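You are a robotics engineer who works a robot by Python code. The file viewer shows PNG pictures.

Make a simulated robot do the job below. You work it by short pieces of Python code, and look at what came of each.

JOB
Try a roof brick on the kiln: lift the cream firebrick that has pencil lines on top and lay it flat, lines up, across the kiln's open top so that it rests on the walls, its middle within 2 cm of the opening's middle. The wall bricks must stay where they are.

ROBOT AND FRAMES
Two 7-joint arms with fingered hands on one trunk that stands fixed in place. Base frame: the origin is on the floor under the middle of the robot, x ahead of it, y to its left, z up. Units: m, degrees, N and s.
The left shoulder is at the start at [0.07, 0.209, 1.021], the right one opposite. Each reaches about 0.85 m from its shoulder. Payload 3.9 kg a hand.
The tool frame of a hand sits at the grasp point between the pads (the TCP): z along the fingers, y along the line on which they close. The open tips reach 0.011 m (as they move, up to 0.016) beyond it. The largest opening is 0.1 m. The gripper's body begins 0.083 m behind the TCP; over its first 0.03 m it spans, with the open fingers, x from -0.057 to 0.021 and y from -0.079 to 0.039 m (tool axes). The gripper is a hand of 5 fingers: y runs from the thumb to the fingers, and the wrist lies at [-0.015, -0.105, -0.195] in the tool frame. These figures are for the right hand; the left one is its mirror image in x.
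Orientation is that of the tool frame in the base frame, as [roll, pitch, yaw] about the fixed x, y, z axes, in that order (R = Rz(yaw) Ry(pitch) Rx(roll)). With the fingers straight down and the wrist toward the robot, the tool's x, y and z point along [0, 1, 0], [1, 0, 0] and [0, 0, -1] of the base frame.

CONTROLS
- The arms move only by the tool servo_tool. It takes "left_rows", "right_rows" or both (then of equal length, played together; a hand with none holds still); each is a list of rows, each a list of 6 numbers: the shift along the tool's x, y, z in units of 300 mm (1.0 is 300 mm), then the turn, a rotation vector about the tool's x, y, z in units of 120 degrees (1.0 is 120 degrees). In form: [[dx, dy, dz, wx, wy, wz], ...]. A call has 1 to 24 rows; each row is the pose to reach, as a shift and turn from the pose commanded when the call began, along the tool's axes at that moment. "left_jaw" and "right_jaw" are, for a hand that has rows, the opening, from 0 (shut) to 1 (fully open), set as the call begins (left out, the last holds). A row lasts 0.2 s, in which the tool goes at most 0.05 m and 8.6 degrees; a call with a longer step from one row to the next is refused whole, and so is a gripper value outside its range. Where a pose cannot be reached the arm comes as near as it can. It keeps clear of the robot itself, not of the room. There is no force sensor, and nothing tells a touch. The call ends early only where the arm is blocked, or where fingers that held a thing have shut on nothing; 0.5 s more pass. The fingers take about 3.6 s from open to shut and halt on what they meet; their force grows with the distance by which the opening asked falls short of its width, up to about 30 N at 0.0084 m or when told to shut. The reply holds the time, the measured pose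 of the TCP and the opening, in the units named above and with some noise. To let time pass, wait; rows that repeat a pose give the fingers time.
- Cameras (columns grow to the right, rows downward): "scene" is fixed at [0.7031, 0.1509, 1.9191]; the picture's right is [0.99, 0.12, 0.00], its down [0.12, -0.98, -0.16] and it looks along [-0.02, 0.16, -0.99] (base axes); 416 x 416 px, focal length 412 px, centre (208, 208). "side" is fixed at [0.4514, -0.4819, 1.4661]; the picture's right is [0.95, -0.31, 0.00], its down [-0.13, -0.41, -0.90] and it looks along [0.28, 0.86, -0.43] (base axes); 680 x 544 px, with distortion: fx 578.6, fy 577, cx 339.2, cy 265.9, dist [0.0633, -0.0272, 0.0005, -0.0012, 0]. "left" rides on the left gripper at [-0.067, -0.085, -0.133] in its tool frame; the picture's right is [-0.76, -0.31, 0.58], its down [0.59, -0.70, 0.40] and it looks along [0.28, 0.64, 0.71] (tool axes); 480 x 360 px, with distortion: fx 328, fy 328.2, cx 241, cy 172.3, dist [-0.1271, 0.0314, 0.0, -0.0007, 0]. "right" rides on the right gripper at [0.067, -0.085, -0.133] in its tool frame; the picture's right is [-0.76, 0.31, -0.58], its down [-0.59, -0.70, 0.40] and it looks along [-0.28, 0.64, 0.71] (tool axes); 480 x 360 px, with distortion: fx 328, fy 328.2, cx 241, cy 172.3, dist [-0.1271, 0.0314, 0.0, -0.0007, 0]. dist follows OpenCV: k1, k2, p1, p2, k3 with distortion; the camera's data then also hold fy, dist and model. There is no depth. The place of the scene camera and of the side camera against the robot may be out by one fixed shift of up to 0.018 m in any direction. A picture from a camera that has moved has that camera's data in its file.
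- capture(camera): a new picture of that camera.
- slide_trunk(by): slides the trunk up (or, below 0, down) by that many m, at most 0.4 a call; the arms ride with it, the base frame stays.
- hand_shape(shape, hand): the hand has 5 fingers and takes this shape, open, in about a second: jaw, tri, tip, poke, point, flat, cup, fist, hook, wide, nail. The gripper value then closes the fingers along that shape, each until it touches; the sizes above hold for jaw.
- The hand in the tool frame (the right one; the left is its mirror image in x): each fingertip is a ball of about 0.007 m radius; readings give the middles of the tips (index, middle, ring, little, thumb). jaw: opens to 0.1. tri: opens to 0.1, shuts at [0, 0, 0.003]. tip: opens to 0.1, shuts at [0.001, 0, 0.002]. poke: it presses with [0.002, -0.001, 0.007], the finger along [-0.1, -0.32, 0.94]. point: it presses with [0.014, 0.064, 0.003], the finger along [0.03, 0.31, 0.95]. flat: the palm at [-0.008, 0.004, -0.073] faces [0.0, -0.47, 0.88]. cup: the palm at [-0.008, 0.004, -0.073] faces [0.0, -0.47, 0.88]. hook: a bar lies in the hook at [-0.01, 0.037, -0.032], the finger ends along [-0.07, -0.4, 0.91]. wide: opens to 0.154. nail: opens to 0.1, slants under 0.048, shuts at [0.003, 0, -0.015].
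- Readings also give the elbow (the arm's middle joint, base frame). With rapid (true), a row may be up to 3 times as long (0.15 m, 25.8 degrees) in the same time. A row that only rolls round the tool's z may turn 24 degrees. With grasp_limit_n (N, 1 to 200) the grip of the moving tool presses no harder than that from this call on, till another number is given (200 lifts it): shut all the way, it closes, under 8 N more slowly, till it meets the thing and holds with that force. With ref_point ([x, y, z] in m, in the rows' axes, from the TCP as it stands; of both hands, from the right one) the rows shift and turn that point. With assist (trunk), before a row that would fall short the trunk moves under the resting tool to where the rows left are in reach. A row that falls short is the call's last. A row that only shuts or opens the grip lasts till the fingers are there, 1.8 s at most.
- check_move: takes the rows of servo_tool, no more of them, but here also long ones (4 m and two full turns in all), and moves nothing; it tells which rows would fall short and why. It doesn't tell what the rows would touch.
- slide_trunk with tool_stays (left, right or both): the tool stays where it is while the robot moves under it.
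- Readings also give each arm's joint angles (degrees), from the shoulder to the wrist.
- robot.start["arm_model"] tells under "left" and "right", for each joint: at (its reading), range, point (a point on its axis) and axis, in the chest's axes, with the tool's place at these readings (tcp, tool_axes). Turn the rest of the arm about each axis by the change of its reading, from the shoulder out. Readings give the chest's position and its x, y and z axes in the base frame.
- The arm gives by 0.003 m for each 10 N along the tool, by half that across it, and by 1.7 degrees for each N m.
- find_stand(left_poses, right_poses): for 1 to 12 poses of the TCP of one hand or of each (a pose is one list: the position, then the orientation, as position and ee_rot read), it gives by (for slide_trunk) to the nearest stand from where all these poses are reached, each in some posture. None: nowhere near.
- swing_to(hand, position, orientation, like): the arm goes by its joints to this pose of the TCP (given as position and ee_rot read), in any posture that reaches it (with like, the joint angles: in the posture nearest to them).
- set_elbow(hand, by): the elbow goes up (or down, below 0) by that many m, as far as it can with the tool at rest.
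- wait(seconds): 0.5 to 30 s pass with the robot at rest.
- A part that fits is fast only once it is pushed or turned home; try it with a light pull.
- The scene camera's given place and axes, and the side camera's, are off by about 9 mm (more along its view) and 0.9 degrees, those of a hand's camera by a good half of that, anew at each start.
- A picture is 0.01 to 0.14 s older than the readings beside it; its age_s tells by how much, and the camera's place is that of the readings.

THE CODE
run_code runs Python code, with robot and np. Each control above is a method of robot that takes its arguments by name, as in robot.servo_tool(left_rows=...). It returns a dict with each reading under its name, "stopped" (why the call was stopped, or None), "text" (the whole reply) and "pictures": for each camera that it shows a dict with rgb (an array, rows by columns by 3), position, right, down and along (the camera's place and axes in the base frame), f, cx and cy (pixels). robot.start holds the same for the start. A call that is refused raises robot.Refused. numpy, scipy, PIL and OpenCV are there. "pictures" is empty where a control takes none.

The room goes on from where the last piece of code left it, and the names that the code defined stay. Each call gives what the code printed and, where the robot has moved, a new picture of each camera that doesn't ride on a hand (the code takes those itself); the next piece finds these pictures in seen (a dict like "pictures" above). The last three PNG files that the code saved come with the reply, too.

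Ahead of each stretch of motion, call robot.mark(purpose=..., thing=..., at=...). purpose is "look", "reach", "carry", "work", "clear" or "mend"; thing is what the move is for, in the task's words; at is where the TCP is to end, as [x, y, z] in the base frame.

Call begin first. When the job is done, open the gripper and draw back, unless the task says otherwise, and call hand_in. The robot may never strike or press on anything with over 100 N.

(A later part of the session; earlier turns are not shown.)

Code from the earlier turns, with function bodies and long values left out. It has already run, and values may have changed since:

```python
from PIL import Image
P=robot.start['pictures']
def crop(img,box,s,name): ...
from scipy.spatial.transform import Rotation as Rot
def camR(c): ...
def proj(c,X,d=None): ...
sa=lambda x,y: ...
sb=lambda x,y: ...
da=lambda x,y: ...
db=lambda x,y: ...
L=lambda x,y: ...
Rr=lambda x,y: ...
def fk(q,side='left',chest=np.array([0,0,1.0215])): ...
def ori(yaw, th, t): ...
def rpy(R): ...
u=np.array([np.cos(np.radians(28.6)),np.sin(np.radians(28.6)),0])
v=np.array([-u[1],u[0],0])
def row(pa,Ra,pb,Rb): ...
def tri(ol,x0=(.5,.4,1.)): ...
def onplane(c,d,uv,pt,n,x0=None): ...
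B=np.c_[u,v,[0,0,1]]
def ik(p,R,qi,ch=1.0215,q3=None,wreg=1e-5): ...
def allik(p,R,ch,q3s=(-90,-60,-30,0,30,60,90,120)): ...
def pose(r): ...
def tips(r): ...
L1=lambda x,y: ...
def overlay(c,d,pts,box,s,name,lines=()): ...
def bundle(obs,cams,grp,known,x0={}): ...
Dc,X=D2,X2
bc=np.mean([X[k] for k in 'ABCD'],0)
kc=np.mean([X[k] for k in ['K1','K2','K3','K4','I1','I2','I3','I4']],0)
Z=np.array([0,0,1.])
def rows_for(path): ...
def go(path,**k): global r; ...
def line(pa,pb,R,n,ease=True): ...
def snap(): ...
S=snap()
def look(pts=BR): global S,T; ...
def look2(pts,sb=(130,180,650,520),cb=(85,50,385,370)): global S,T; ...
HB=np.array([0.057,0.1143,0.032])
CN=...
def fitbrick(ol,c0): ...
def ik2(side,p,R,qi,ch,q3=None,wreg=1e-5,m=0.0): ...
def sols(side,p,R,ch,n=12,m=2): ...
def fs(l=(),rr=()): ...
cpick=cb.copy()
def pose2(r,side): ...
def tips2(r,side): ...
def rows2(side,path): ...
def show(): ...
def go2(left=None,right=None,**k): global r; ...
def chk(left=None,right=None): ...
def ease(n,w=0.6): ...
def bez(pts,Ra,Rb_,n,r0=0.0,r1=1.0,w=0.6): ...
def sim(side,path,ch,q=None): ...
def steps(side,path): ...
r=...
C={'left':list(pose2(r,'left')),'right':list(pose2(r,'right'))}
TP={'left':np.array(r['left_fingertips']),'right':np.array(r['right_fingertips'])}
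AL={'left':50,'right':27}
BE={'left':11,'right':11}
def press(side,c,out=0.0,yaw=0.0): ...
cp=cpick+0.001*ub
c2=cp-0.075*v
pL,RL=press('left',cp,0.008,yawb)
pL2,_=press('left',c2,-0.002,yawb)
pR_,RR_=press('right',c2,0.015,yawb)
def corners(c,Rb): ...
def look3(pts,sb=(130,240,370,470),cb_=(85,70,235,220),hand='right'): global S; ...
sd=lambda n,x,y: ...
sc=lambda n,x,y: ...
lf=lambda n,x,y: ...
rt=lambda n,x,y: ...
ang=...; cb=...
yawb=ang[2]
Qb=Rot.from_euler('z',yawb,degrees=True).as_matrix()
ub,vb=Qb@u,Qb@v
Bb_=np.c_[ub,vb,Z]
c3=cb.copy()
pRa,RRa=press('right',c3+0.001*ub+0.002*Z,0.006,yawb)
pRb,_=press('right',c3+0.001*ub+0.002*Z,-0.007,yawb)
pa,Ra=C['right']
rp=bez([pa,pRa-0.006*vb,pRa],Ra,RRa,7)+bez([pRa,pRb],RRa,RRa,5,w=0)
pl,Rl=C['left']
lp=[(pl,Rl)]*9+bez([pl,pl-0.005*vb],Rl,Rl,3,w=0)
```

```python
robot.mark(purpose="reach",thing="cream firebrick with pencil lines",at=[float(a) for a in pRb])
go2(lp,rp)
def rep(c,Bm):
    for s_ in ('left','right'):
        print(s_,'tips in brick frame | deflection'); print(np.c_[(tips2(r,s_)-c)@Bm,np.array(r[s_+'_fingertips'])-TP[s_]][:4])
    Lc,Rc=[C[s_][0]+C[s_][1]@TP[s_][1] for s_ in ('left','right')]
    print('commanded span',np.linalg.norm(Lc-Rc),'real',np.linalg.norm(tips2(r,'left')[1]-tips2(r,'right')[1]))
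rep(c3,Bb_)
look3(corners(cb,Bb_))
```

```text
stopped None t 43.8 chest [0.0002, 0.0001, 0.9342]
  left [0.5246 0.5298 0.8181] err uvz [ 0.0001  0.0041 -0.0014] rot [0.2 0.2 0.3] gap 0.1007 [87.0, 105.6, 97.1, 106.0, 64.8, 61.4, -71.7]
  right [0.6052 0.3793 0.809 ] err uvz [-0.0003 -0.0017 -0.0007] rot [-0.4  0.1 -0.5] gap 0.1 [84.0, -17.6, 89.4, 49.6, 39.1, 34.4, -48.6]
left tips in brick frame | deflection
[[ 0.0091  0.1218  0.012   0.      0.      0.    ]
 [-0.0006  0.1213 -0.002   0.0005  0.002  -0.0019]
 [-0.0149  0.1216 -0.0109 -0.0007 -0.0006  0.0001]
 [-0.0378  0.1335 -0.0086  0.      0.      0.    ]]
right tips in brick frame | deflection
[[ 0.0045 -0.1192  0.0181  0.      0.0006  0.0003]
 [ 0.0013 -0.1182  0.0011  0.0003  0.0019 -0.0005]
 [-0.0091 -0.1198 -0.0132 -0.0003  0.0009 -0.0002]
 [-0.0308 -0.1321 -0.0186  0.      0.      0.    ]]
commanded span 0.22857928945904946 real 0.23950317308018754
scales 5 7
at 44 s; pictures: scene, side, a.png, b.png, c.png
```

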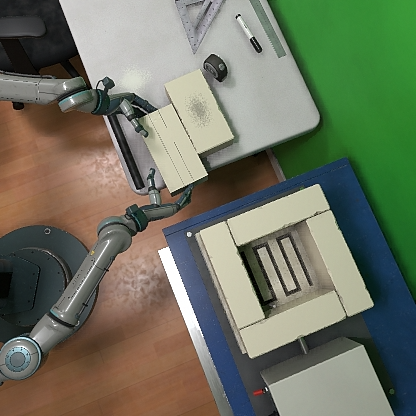

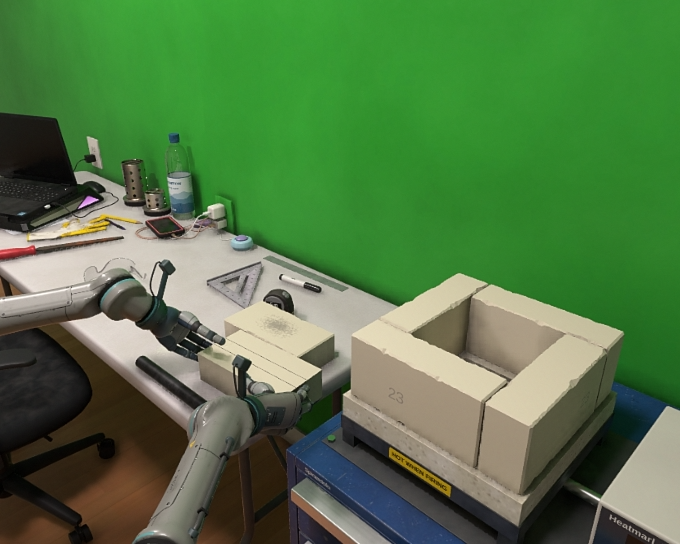

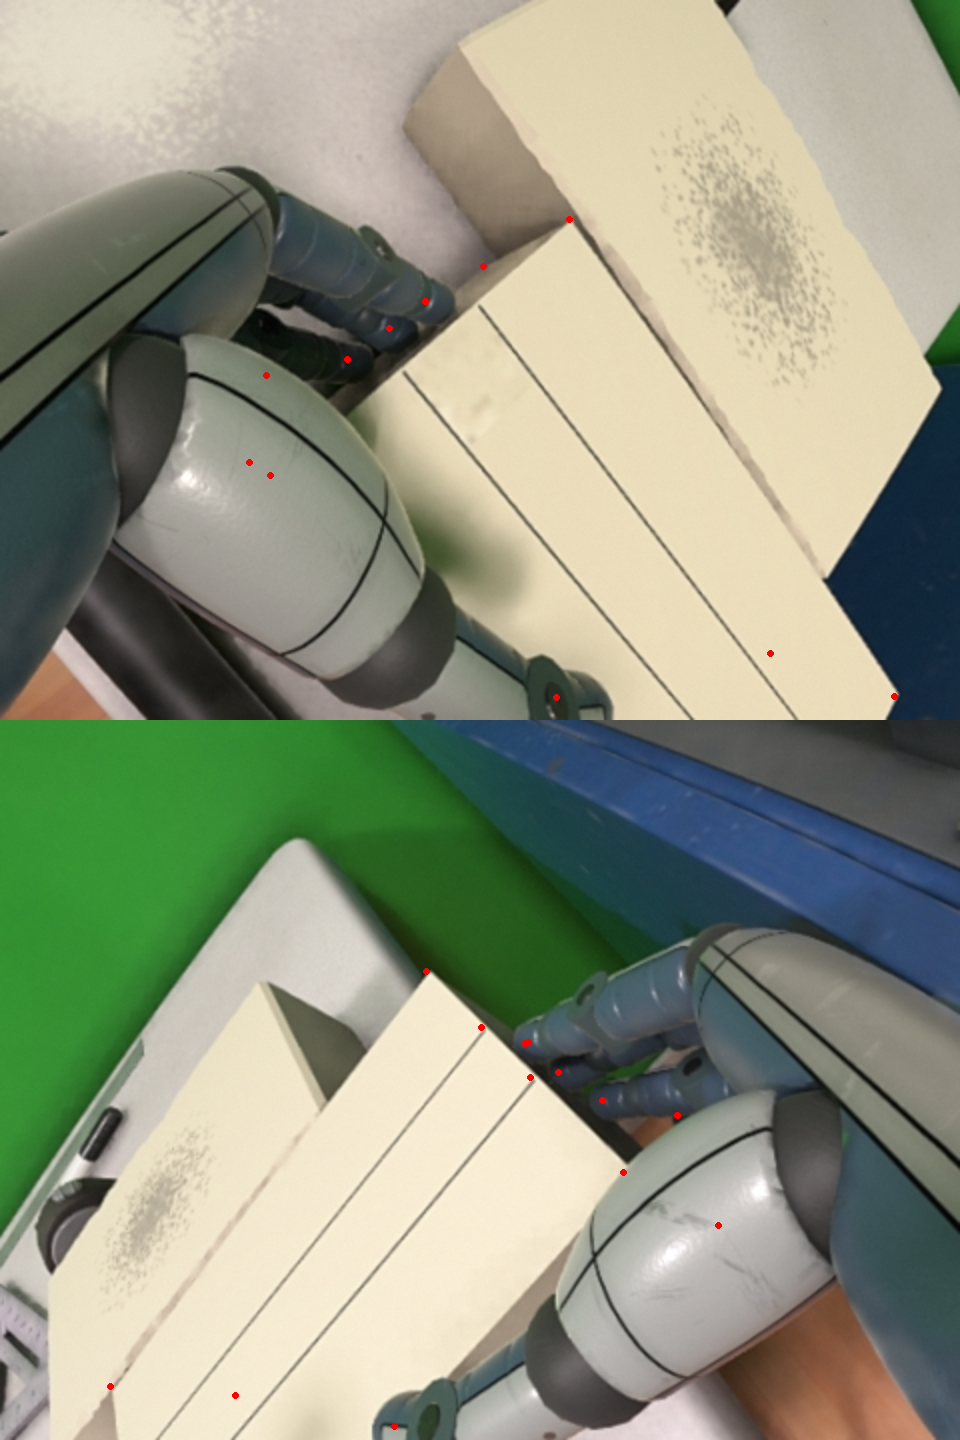

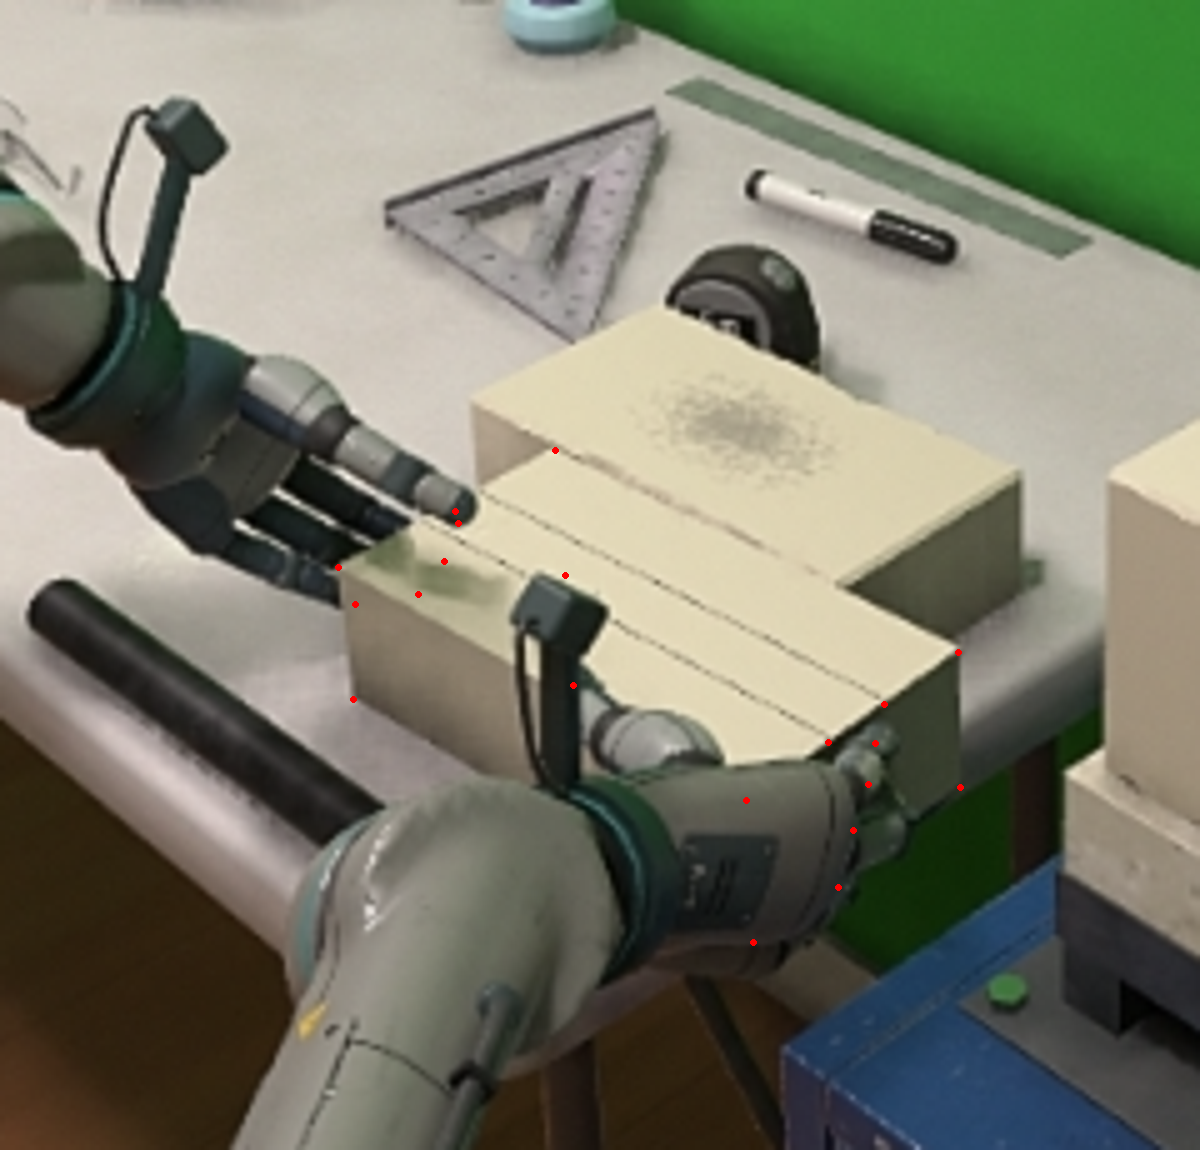

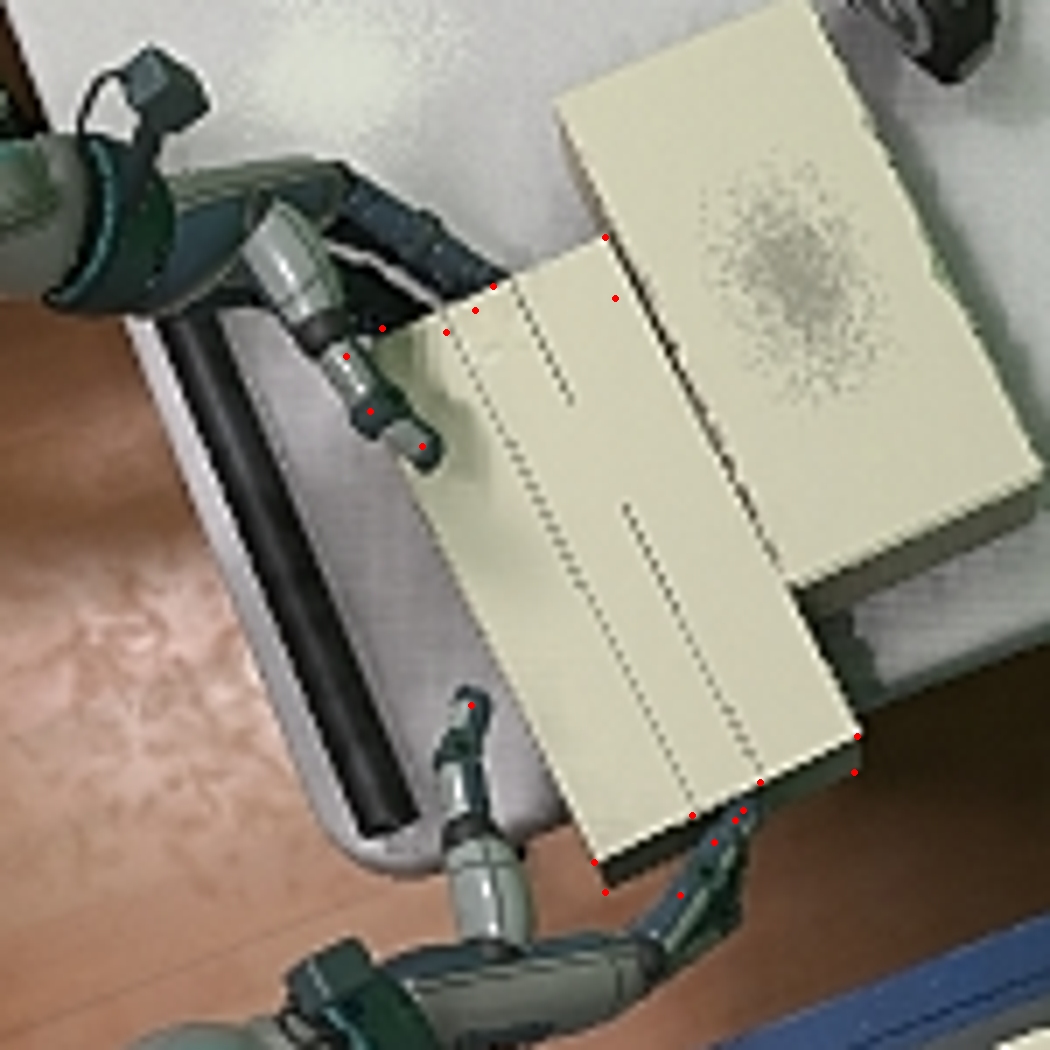

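```python
robot.mark(purpose="carry",thing="cream firebrick with pencil lines",at=[float(a) for a in press('left',kc-0.11*u+0.036*Z)[0]])
(pl,Rl),(pr_,Rr_)=C['left'],C['right']
sq=[0.002,0.004,0.006,0.007]+[0.007]*6; up=[0,0,0,0,0.002,0.006,0.010,0.014,0.018,0.02]
lp=[(pl-a*vb+h*(Z-0.25*ub),Rl) for a,h in zip(sq,up)]; rp=[(pr_+a*vb+h*(Z-0.25*ub),Rr_) for a,h in zip(sq,up)]
go2(lp,rp)
sh=0.02*(Z-0.25*ub)
rep(c3+sh,Bb_)
look3(corners(cb+sh,Bb_))
```

```text
stopped None t 46.3 chest [-0.0002, 0.0003, 0.9325]
  left [0.5234 0.5258 0.8343] err uvz [ 0.0016  0.0085 -0.0052] rot [0.6 0.8 0.8] gap 0.1016 [84.2, 105.7, 102.6, 106.9, 64.2, 65.4, -71.9]
  right [0.6043 0.3773 0.8256] err uvz [ 0.0035 -0.0096 -0.0041] rot [-0.7  0.6 -1.5] gap 0.0996 [86.0, -16.6, 90.5, 52.3, 38.2, 38.2, -48.3]
left tips in brick frame | deflection
[[ 0.0114  0.1194  0.0087 -0.0012  0.0001  0.0004]
 [ 0.0005  0.1191 -0.0058  0.0005  0.002  -0.0019]
 [-0.0138  0.1194 -0.0145 -0.0007 -0.0006  0.0001]
 [-0.0368  0.131  -0.0119  0.      0.      0.    ]]
right tips in brick frame | deflection
[[ 0.0072 -0.1213  0.0154  0.0009  0.0006  0.    ]
 [ 0.0036 -0.1201 -0.0025  0.0003  0.0019 -0.0005]
 [-0.0079 -0.1214 -0.0152  0.0006 -0.0004 -0.001 ]
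 [-0.0289 -0.1336 -0.0219  0.      0.      0.    ]]
commanded span 0.21458012928321726 real 0.2392430775327942
scales 5 7
at 46 s; pictures: scene, side, a.png, b.png, c.png
```

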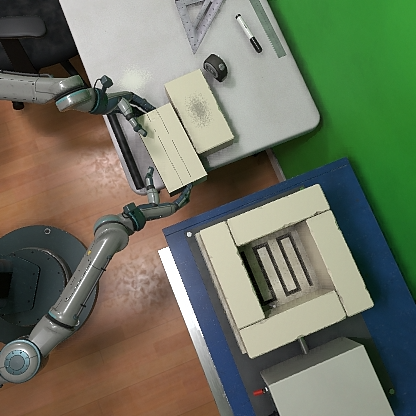

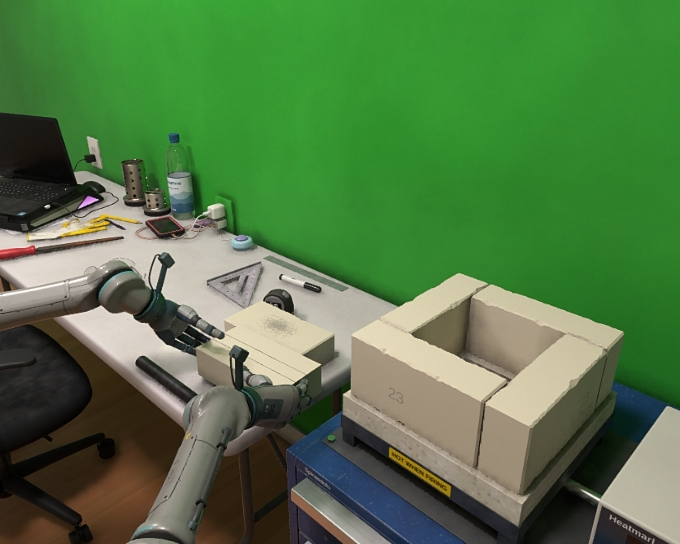

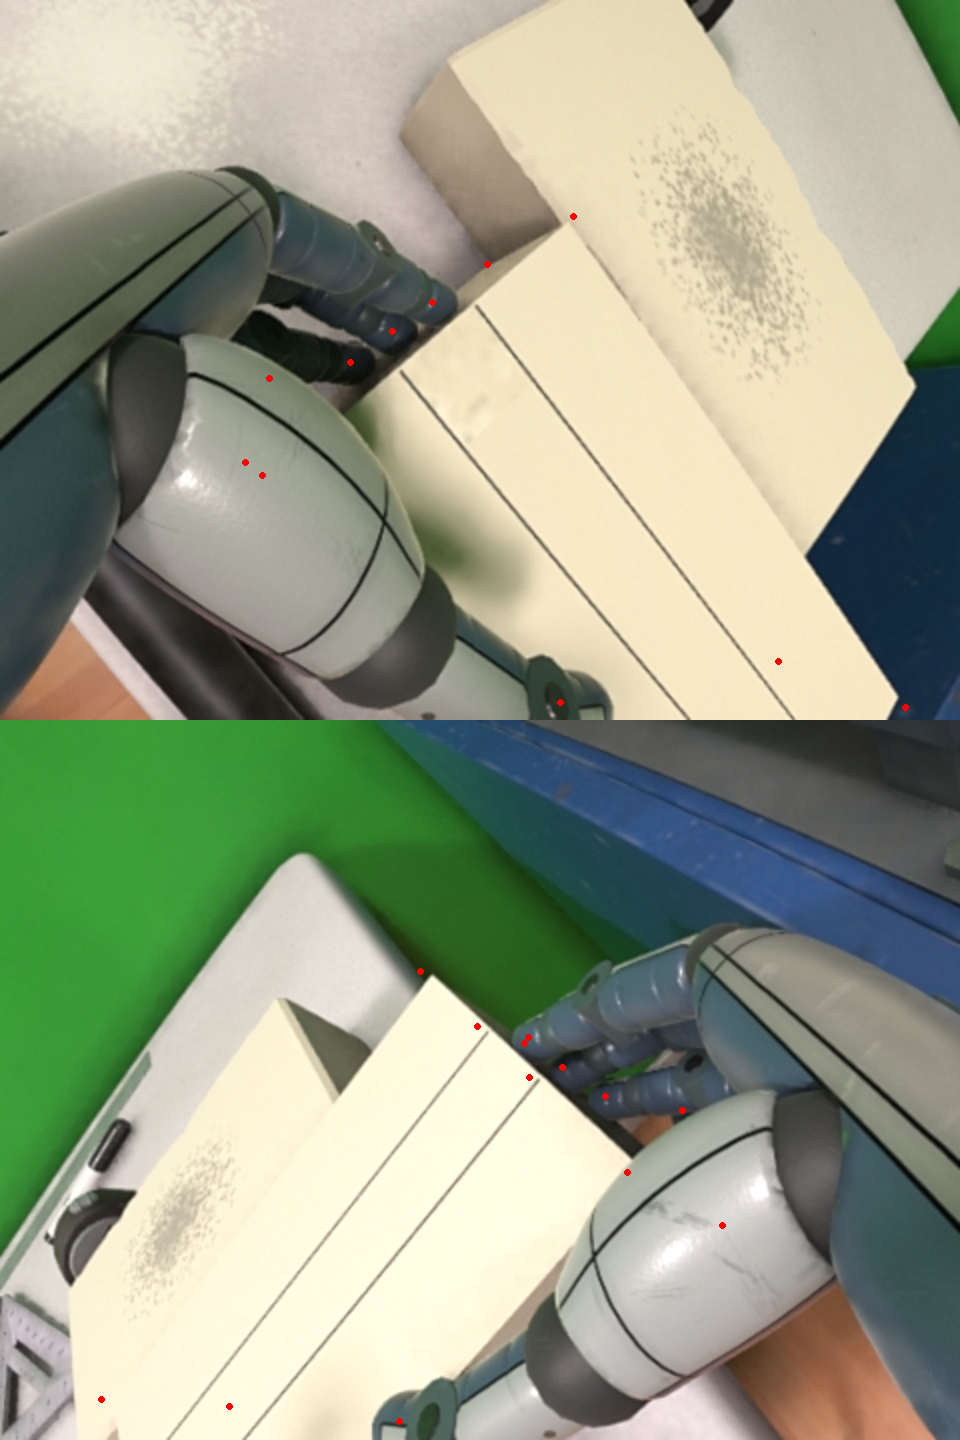

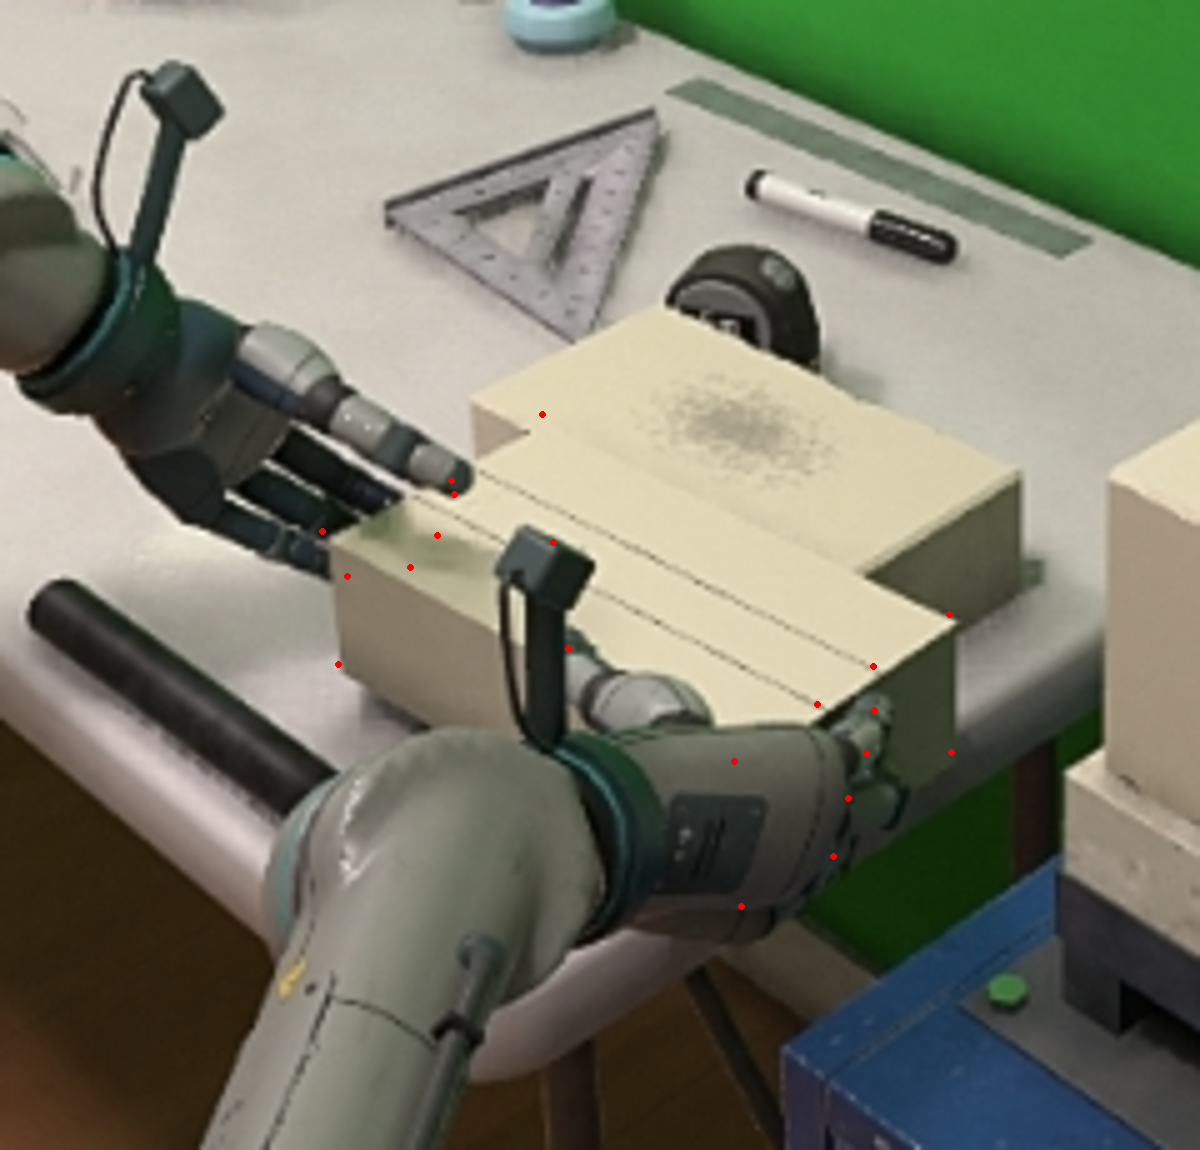

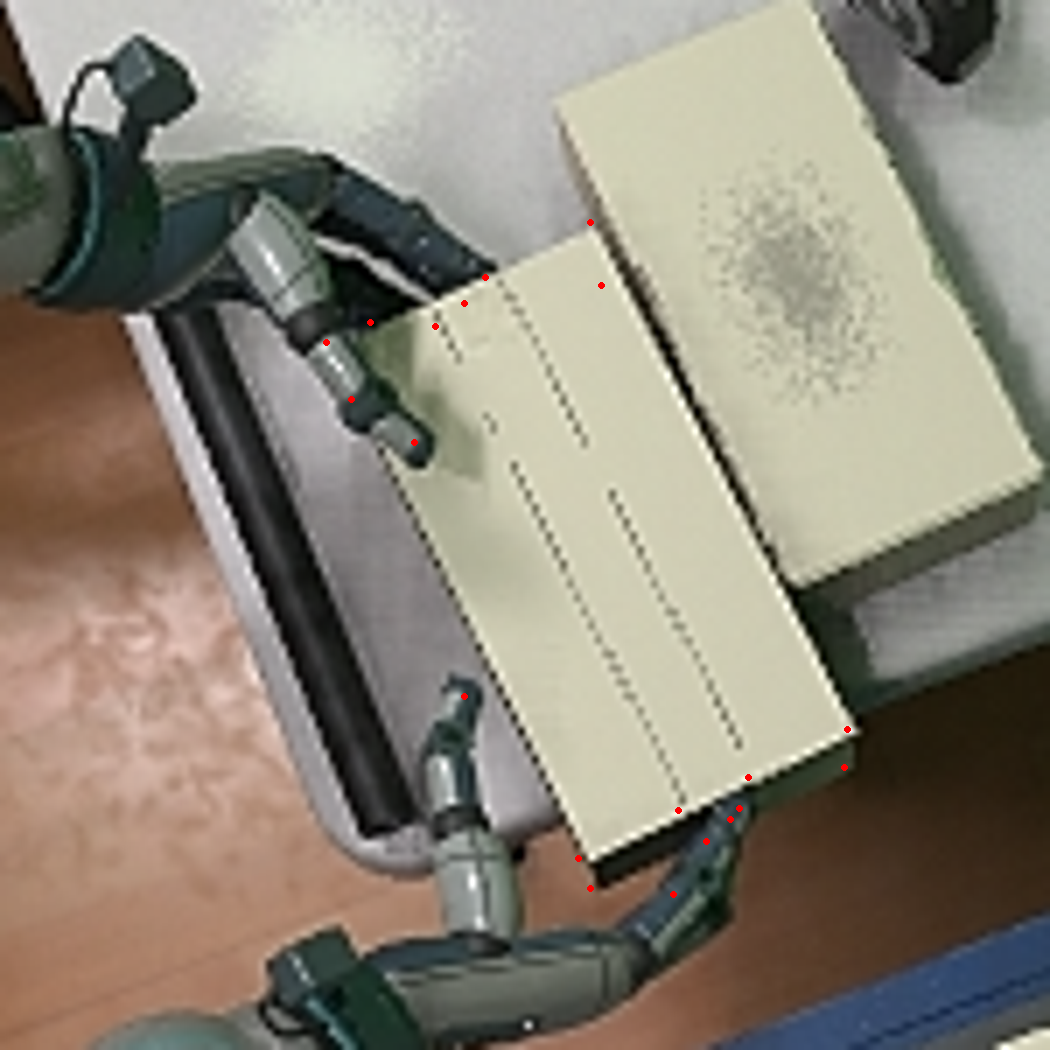

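```python
S_hold=S
cc=c3+sh   # commanded reference point of the hold
REL={s_:(Bb_.T@(C[s_][0]-cc),Bb_.T@C[s_][1]) for s_ in C}
def both(cs,yaws):
    out={}
    for s_ in C:
        out[s_]=[]
        for c_,y_ in zip(cs,yaws):
            M=Rot.from_euler('z',y_,degrees=True).as_matrix()@B
            out[s_].append((c_+M@REL[s_][0],M@REL[s_][1]))
    return out['left'],out['right']
print((cc-kc)@B)
a0=cc+0.2*Z; tgt=kc-0.108*u+(0.036+0.004)*Z
cs=[a0+(tgt+0.03*Z-a0)*a*np.array([1,1,0])+(tgt[2]+0.03-a0[2])*Z for a in np.linspace(0,1,9)]+[tgt]
lp,rp=both(cs,list(yawb*(1-np.linspace(0,1,9)))+[0])
sim('left',lp,1.133); print(); sim('right',rp,1.133)
```

```text
[-0.1336  0.4076 -0.1932]
    [0.5261 0.5176 1.1027] [ 87. 103. 111. 105.  63.  77. -78.] 0.0
    [0.5538 0.475  1.1027] [ 86.  97. 111. 106.  58.  79. -71.] 0.0
    [0.5815 0.4323 1.1027] [ 87.  90. 112. 107.  52.  82. -66.] 0.0
    [0.6092 0.3897 1.1027] [ 87.  82. 111. 106.  47.  85. -62.] 0.0
    [0.6369 0.347  1.1027] [ 88.  74. 110. 103.  42.  88. -58.] 0.0
    [0.6646 0.3044 1.1027] [ 90.  66. 108. 100.  38.  90. -55.] 0.0
    [0.6924 0.2617 1.1027] [ 91.  57. 107.  94.  35.  91. -53.] 0.0
    [0.7201 0.2191 1.1027] [ 92.  48. 105.  87.  33.  92. -52.] 0.0
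    [0.7478 0.1764 1.1027] [ 93.  39. 104.  79.  31.  91. -51.] 0.0
    [0.7478 0.1764 1.0727] [ 90.  40. 104.  81.  30.  88. -49.] 0.0

    [0.5967 0.3841 1.0929] [ 92. -18.  95.  51.  46.  42. -56.] 0.0
    [0.6231 0.3408 1.0929] [ 91. -10.  95.  57.  48.  41. -59.] 0.0
    [0.6495 0.2975 1.0929] [ 91.  -4.  96.  60.  52.  40. -63.] 0.0
    [0.6758 0.2542 1.0929] [ 90.   2.  97.  61.  57.  39. -70.] 0.0
    [0.7022 0.2109 1.0929] [ 89.   6.  99.  60.  63.  39. -79.] 0.0
    [0.7286 0.1676 1.0929] [ 87.   9. 102.  58.  69.  39. -89.] 0.0
    [0.755  0.1244 1.0929] [  86.   11.  105.   53.   76.   41. -101.] 0.0
    [0.7814 0.0811 1.0929] [  86.   11.  109.   45.   82.   44. -114.] 0.0
    [0.8078 0.0379 1.0929] [  87.    8.  114.   31.   88.   48. -130.] 0.0
    [0.8078 0.0379 1.0629] [  83.    8.  115.   32.   88.   46. -131.] 0.0
at 46 s; pictures: none, as the robot has not moved
```

```python
r=robot.slide_trunk(by=0.21)
for s_ in C: C[s_][0]=C[s_][0]+0.21*Z
cc=cc+0.21*Z; show(); rep(cc,Bb_)
look3(corners(cc+(cb-c3),Bb_),sb=(120,130,370,400),cb_=(85,40,245,220))
```

```text
stopped None t 49.3 chest [0.0007, 0.0012, 1.1444]
  left [0.5233 0.5277 1.0446] err uvz [ 0.0024  0.0102 -0.0049] rot [0.6 0.8 1.2] gap 0.1016 [85.2, 105.9, 101.4, 107.1, 63.7, 65.3, -71.5]
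  right [0.6056 0.3765 1.0347] err uvz [ 0.0042 -0.011  -0.005 ] rot [-0.4  0.5 -1.7] gap 0.0898 [85.5, -16.5, 90.8, 52.2, 37.5, 38.3, -48.2]
left tips in brick frame | deflection
[[ 0.0095  0.1176  0.0116 -0.0006 -0.005   0.0008]
 [ 0.0012  0.1182 -0.0054  0.0007  0.0002  0.0001]
 [-0.012   0.1198 -0.0148 -0.0011 -0.0005  0.0018]
 [-0.0362  0.1325 -0.0116  0.      0.      0.    ]]
right tips in brick frame | deflection
[[ 0.005  -0.1197  0.0138 -0.001  -0.003   0.0009]
 [ 0.0025 -0.1194 -0.0031 -0.0002 -0.0007  0.    ]
 [-0.0062 -0.122  -0.0169  0.0004  0.0001  0.0004]
 [-0.0283 -0.1348 -0.023   0.      0.      0.    ]]
commanded span 0.21458012928321726 real 0.23761179202647723
scales 5 6
at 50 s; pictures: scene, side, a.png, b.png, c.png
```

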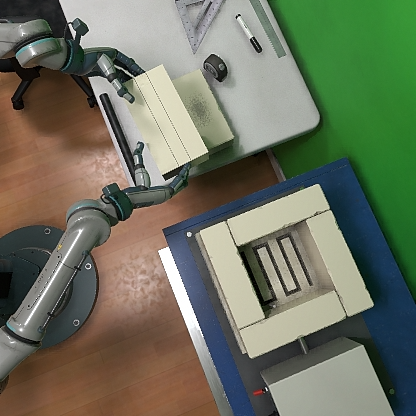

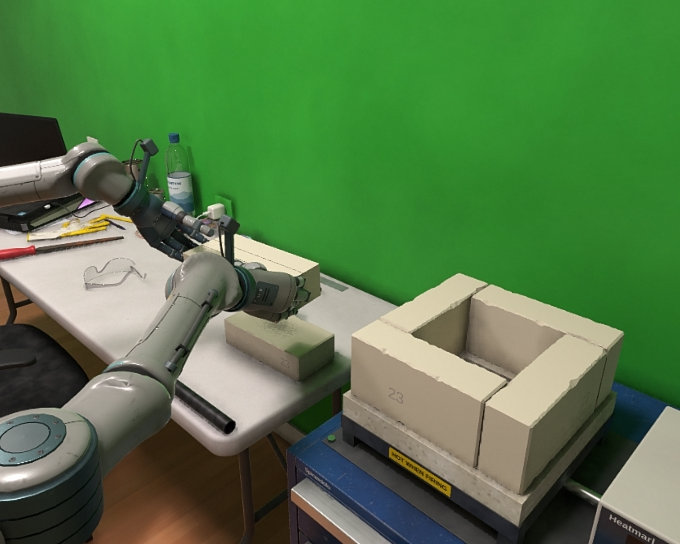

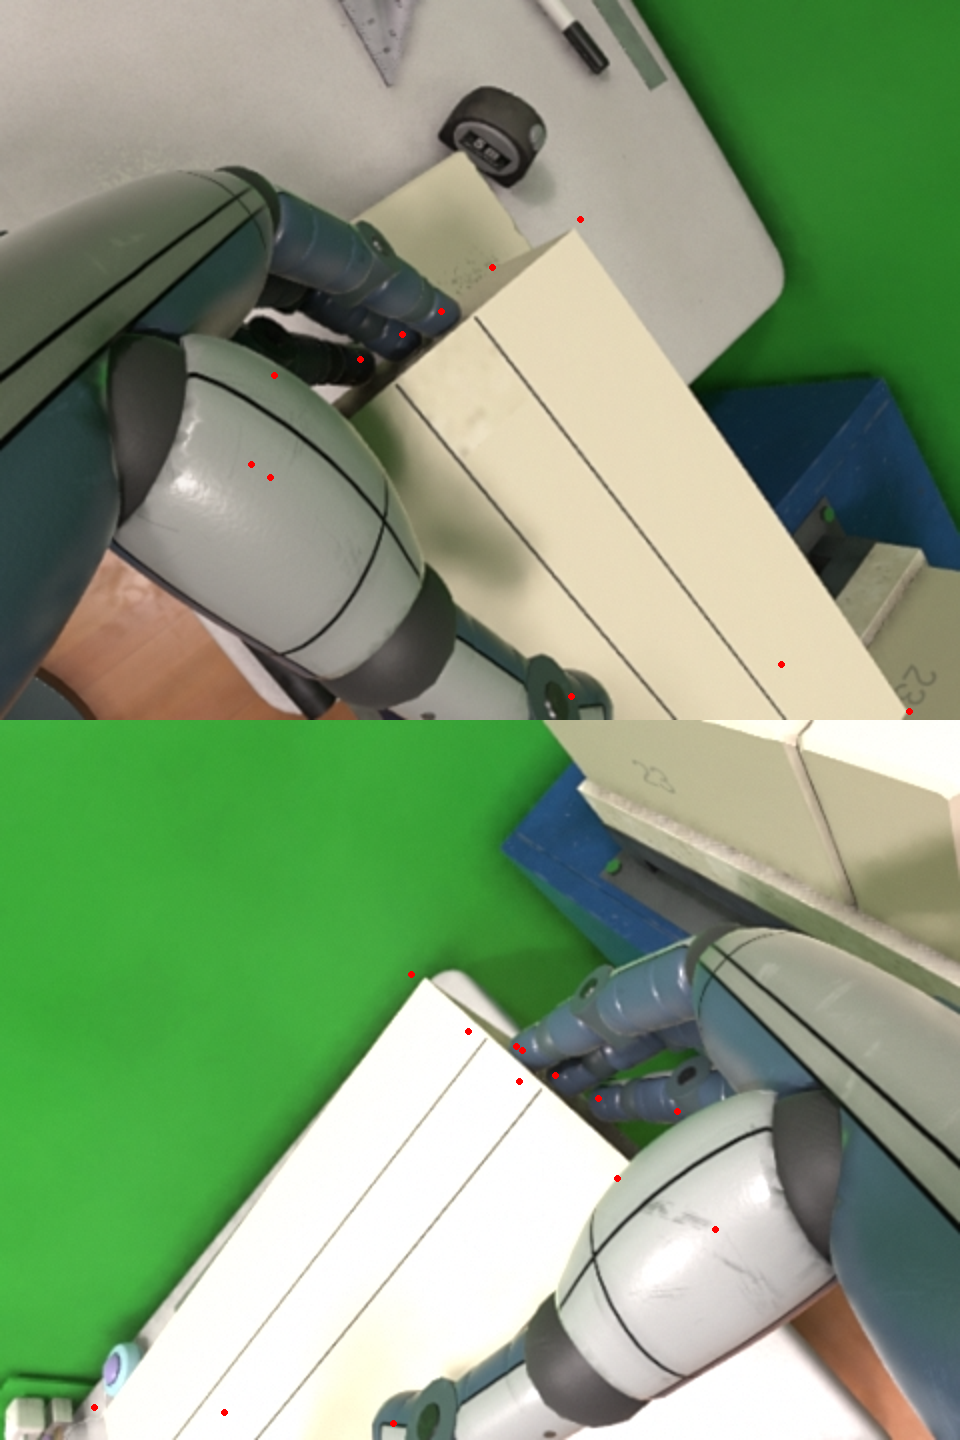

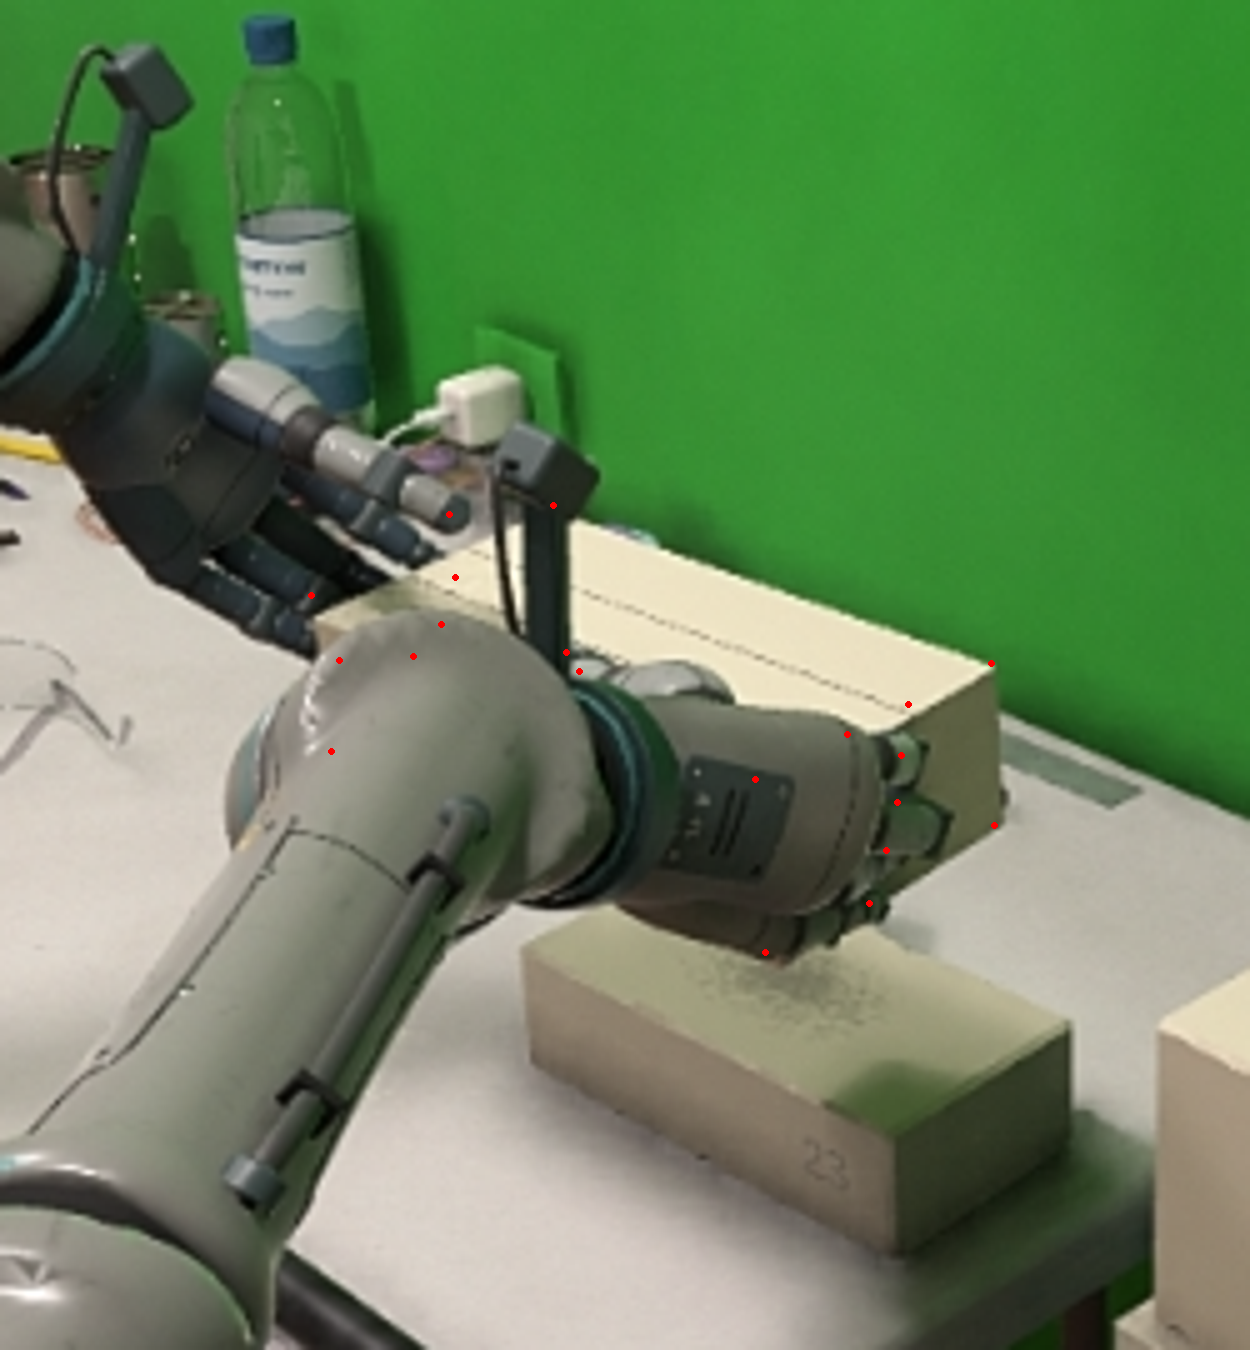

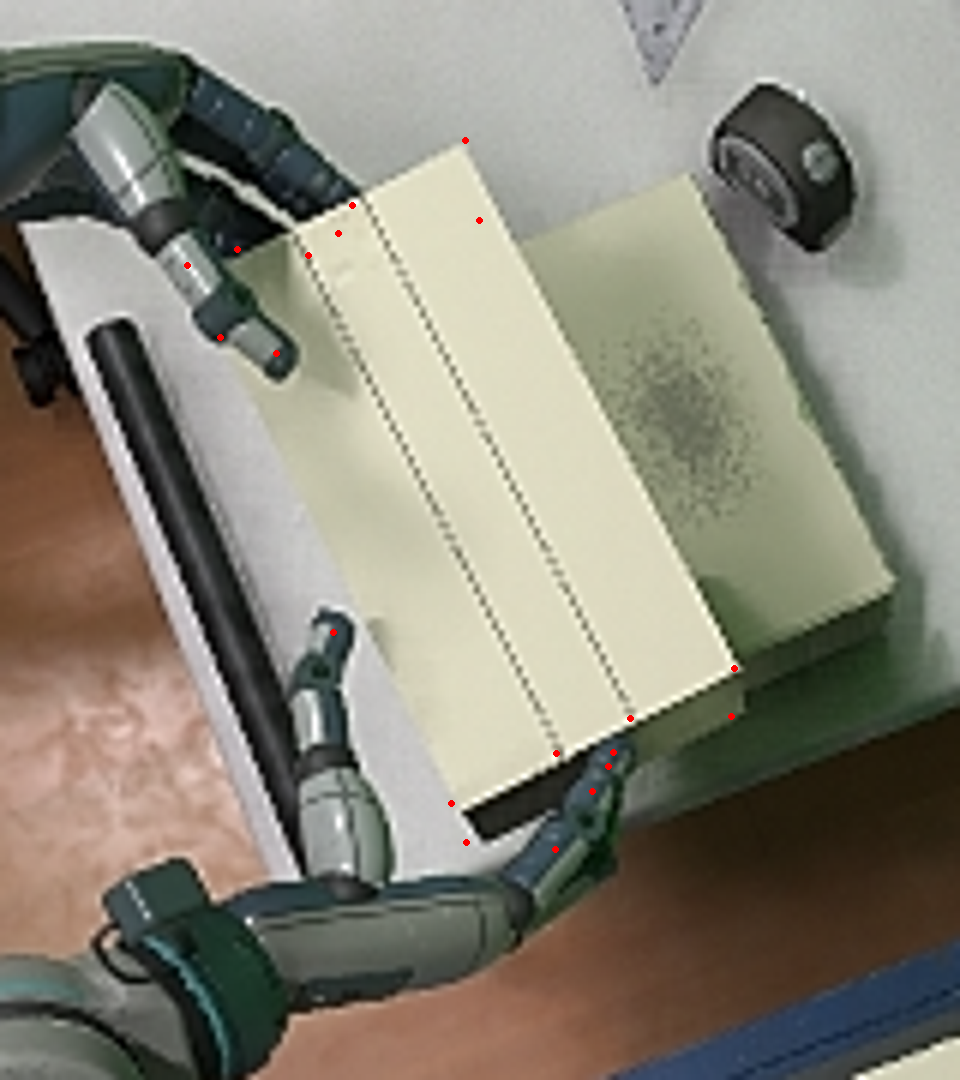

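```python
sd=lambda n,x,y:('side',n,(x/5+120,y/5+130)); sc=lambda n,x,y:('scene',n,(x/6+85,y/6+40))
cb1,Rb1,ang1=fitbrick([sd('A',313,622),sd('C',995,666),sd('Cb',1000,825),sc('D',462,812),sc('C',739,668),sc('B',460,147),sc('Db',484,843),lf('B',575,228),rt('C',427,978)],cc)
print((cb1-cc)@Bb_,ang1); print((corners(cb1,Rb1)[4:8]-kc)@B)
S2={k:robot.capture(camera=k)['pictures'][k] for k in ('left','right')}
Image.fromarray(np.vstack([np.hstack([S_hold[k]['rgb'],S[k]['rgb'],S2[k]['rgb']]) for k in S2])).save('a.png')
```

```text
res [ 0.   0.1 -0.   2.2  0.7  1.4 -0.5  0.9 -0.4  1.2 -0.1  0.1 -0.1  0.7  0.4  0.1 -2.3  0.4]
[ 0.0011 -0.0012 -0.0114] [ 1.317  -4.2403  5.236 ]
[[-0.1971  0.5159 -0.0285]
 [-0.0839  0.5262 -0.0199]
 [-0.0629  0.2986 -0.0244]
 [-0.1761  0.2884 -0.0329]]
at 52 s; pictures: a.png
```

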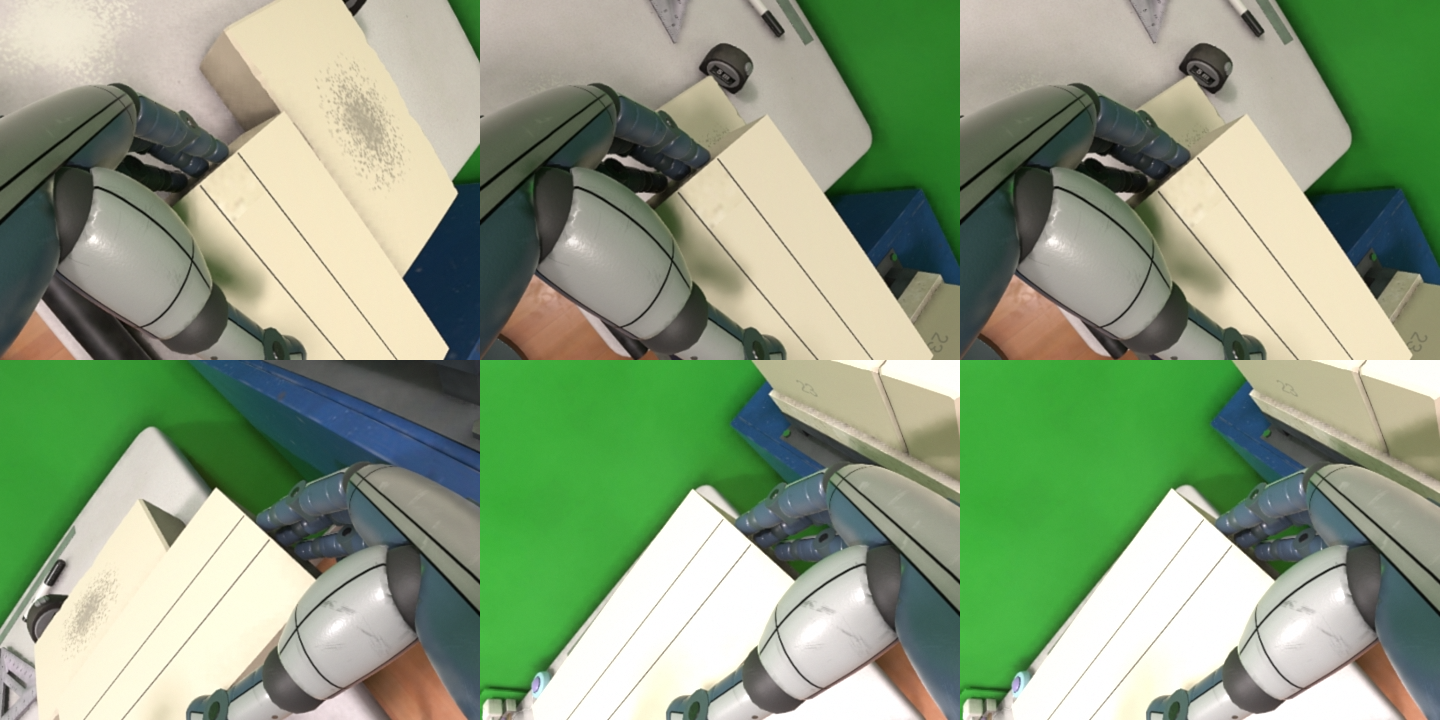

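```python
def rigid(cs,rvs):
    out={}
    for s_ in C:
        out[s_]=[]
        for c_,rv in zip(cs,rvs):
            Q=Rot.from_rotvec(B@np.radians(rv)).as_matrix()
            out[s_].append((c_+Q@(C[s_][0]-cc),Q@C[s_][1]))
    return out['left'],out['right']
tgt=kc-0.113*u+0.001*v+(0.0434+0.03)*Z
n=24; tt=np.arange(1,n+1)/n
sm=lambda x:(lambda y:3*y**2-2*y**3)(np.clip(x,0,1))
ah=sm((tt-0.1)/0.9); az=sm(tt/0.3)
d=tgt-cc
cs=[cc+d*np.array([a,a,b]) for a,b in zip(ah,az)]
lp,rp=rigid(cs,[np.array([-0.8,2.5,-5.0])*a for a in ah])
print(steps('left',lp),steps('right',rp))
ck=robot.check_move(left_rows=rows2('left',lp),right_rows=rows2('right',rp))['text']; print(ck)
if ck.startswith('every row'):
    go2(lp,rp); cc=tgt.copy(); rep(cc,B)
    KP=np.array([X[k] for k in ['K1','K2','K3','K4','I1','I2','I3','I4']])
    look3(np.r_[corners(cc-0.0114*Z,B),KP],sb=(300,200,640,520),cb_=(170,170,390,390))
```

```text
(np.float64(0.02808362093195399), np.float64(0.39157855775616407)) (np.float64(0.027986326482438283), np.float64(0.3915785577561676))
every row is in reach
left fingertips at the last pose, as now bent (base frame): [[0.756, 0.22, 1.076], [0.746, 0.216, 1.061], [0.733, 0.211, 1.052], [0.707, 0.211, 1.055], [0.741, 0.134, 1.143]]
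right fingertips at the last pose, as now bent (base frame): [[0.852, 0.027, 1.083], [0.849, 0.025, 1.065], [0.842, 0.018, 1.052], [0.828, -0.005, 1.046], [0.752, 0.054, 1.12]]
stopped None t 59.6 chest [0.001, -0.0004, 1.1461]
  left [0.7457 0.1866 1.1007] err uvz [ 0.0054  0.0082 -0.0053] rot [0.8 0.7 1.6] gap 0.101 [91.7, 39.7, 105.2, 78.2, 32.5, 92.4, -52.5]
  right [0.8103 0.0264 1.0949] err uvz [ 0.0009 -0.013  -0.0038] rot [-0.7  0.4 -1.2] gap 0.0895 [88.2, 10.3, 107.3, 34.1, 88.7, 48.0, -124.7]
left tips in brick frame | deflection
[[ 0.014   0.1167  0.0077 -0.0001 -0.0031  0.0017]
 [ 0.0041  0.1167 -0.007   0.0007  0.0002  0.0001]
 [-0.0103  0.1175 -0.0141 -0.0014 -0.0024  0.0012]
 [-0.0335  0.131  -0.0117  0.      0.      0.    ]]
right tips in brick frame | deflection
[[ 0.0027 -0.121   0.0164 -0.001  -0.003   0.0009]
 [-0.0005 -0.121  -0.0003 -0.0002 -0.0007  0.    ]
 [-0.0098 -0.1238 -0.0137  0.0004  0.0001  0.0004]
 [-0.0322 -0.1366 -0.0187  0.      0.      0.    ]]
commanded span 0.21458012928321726 real 0.23779060850801378
scales 3 5
at 60 s; pictures: scene, side, a.png, b.png, c.png
```

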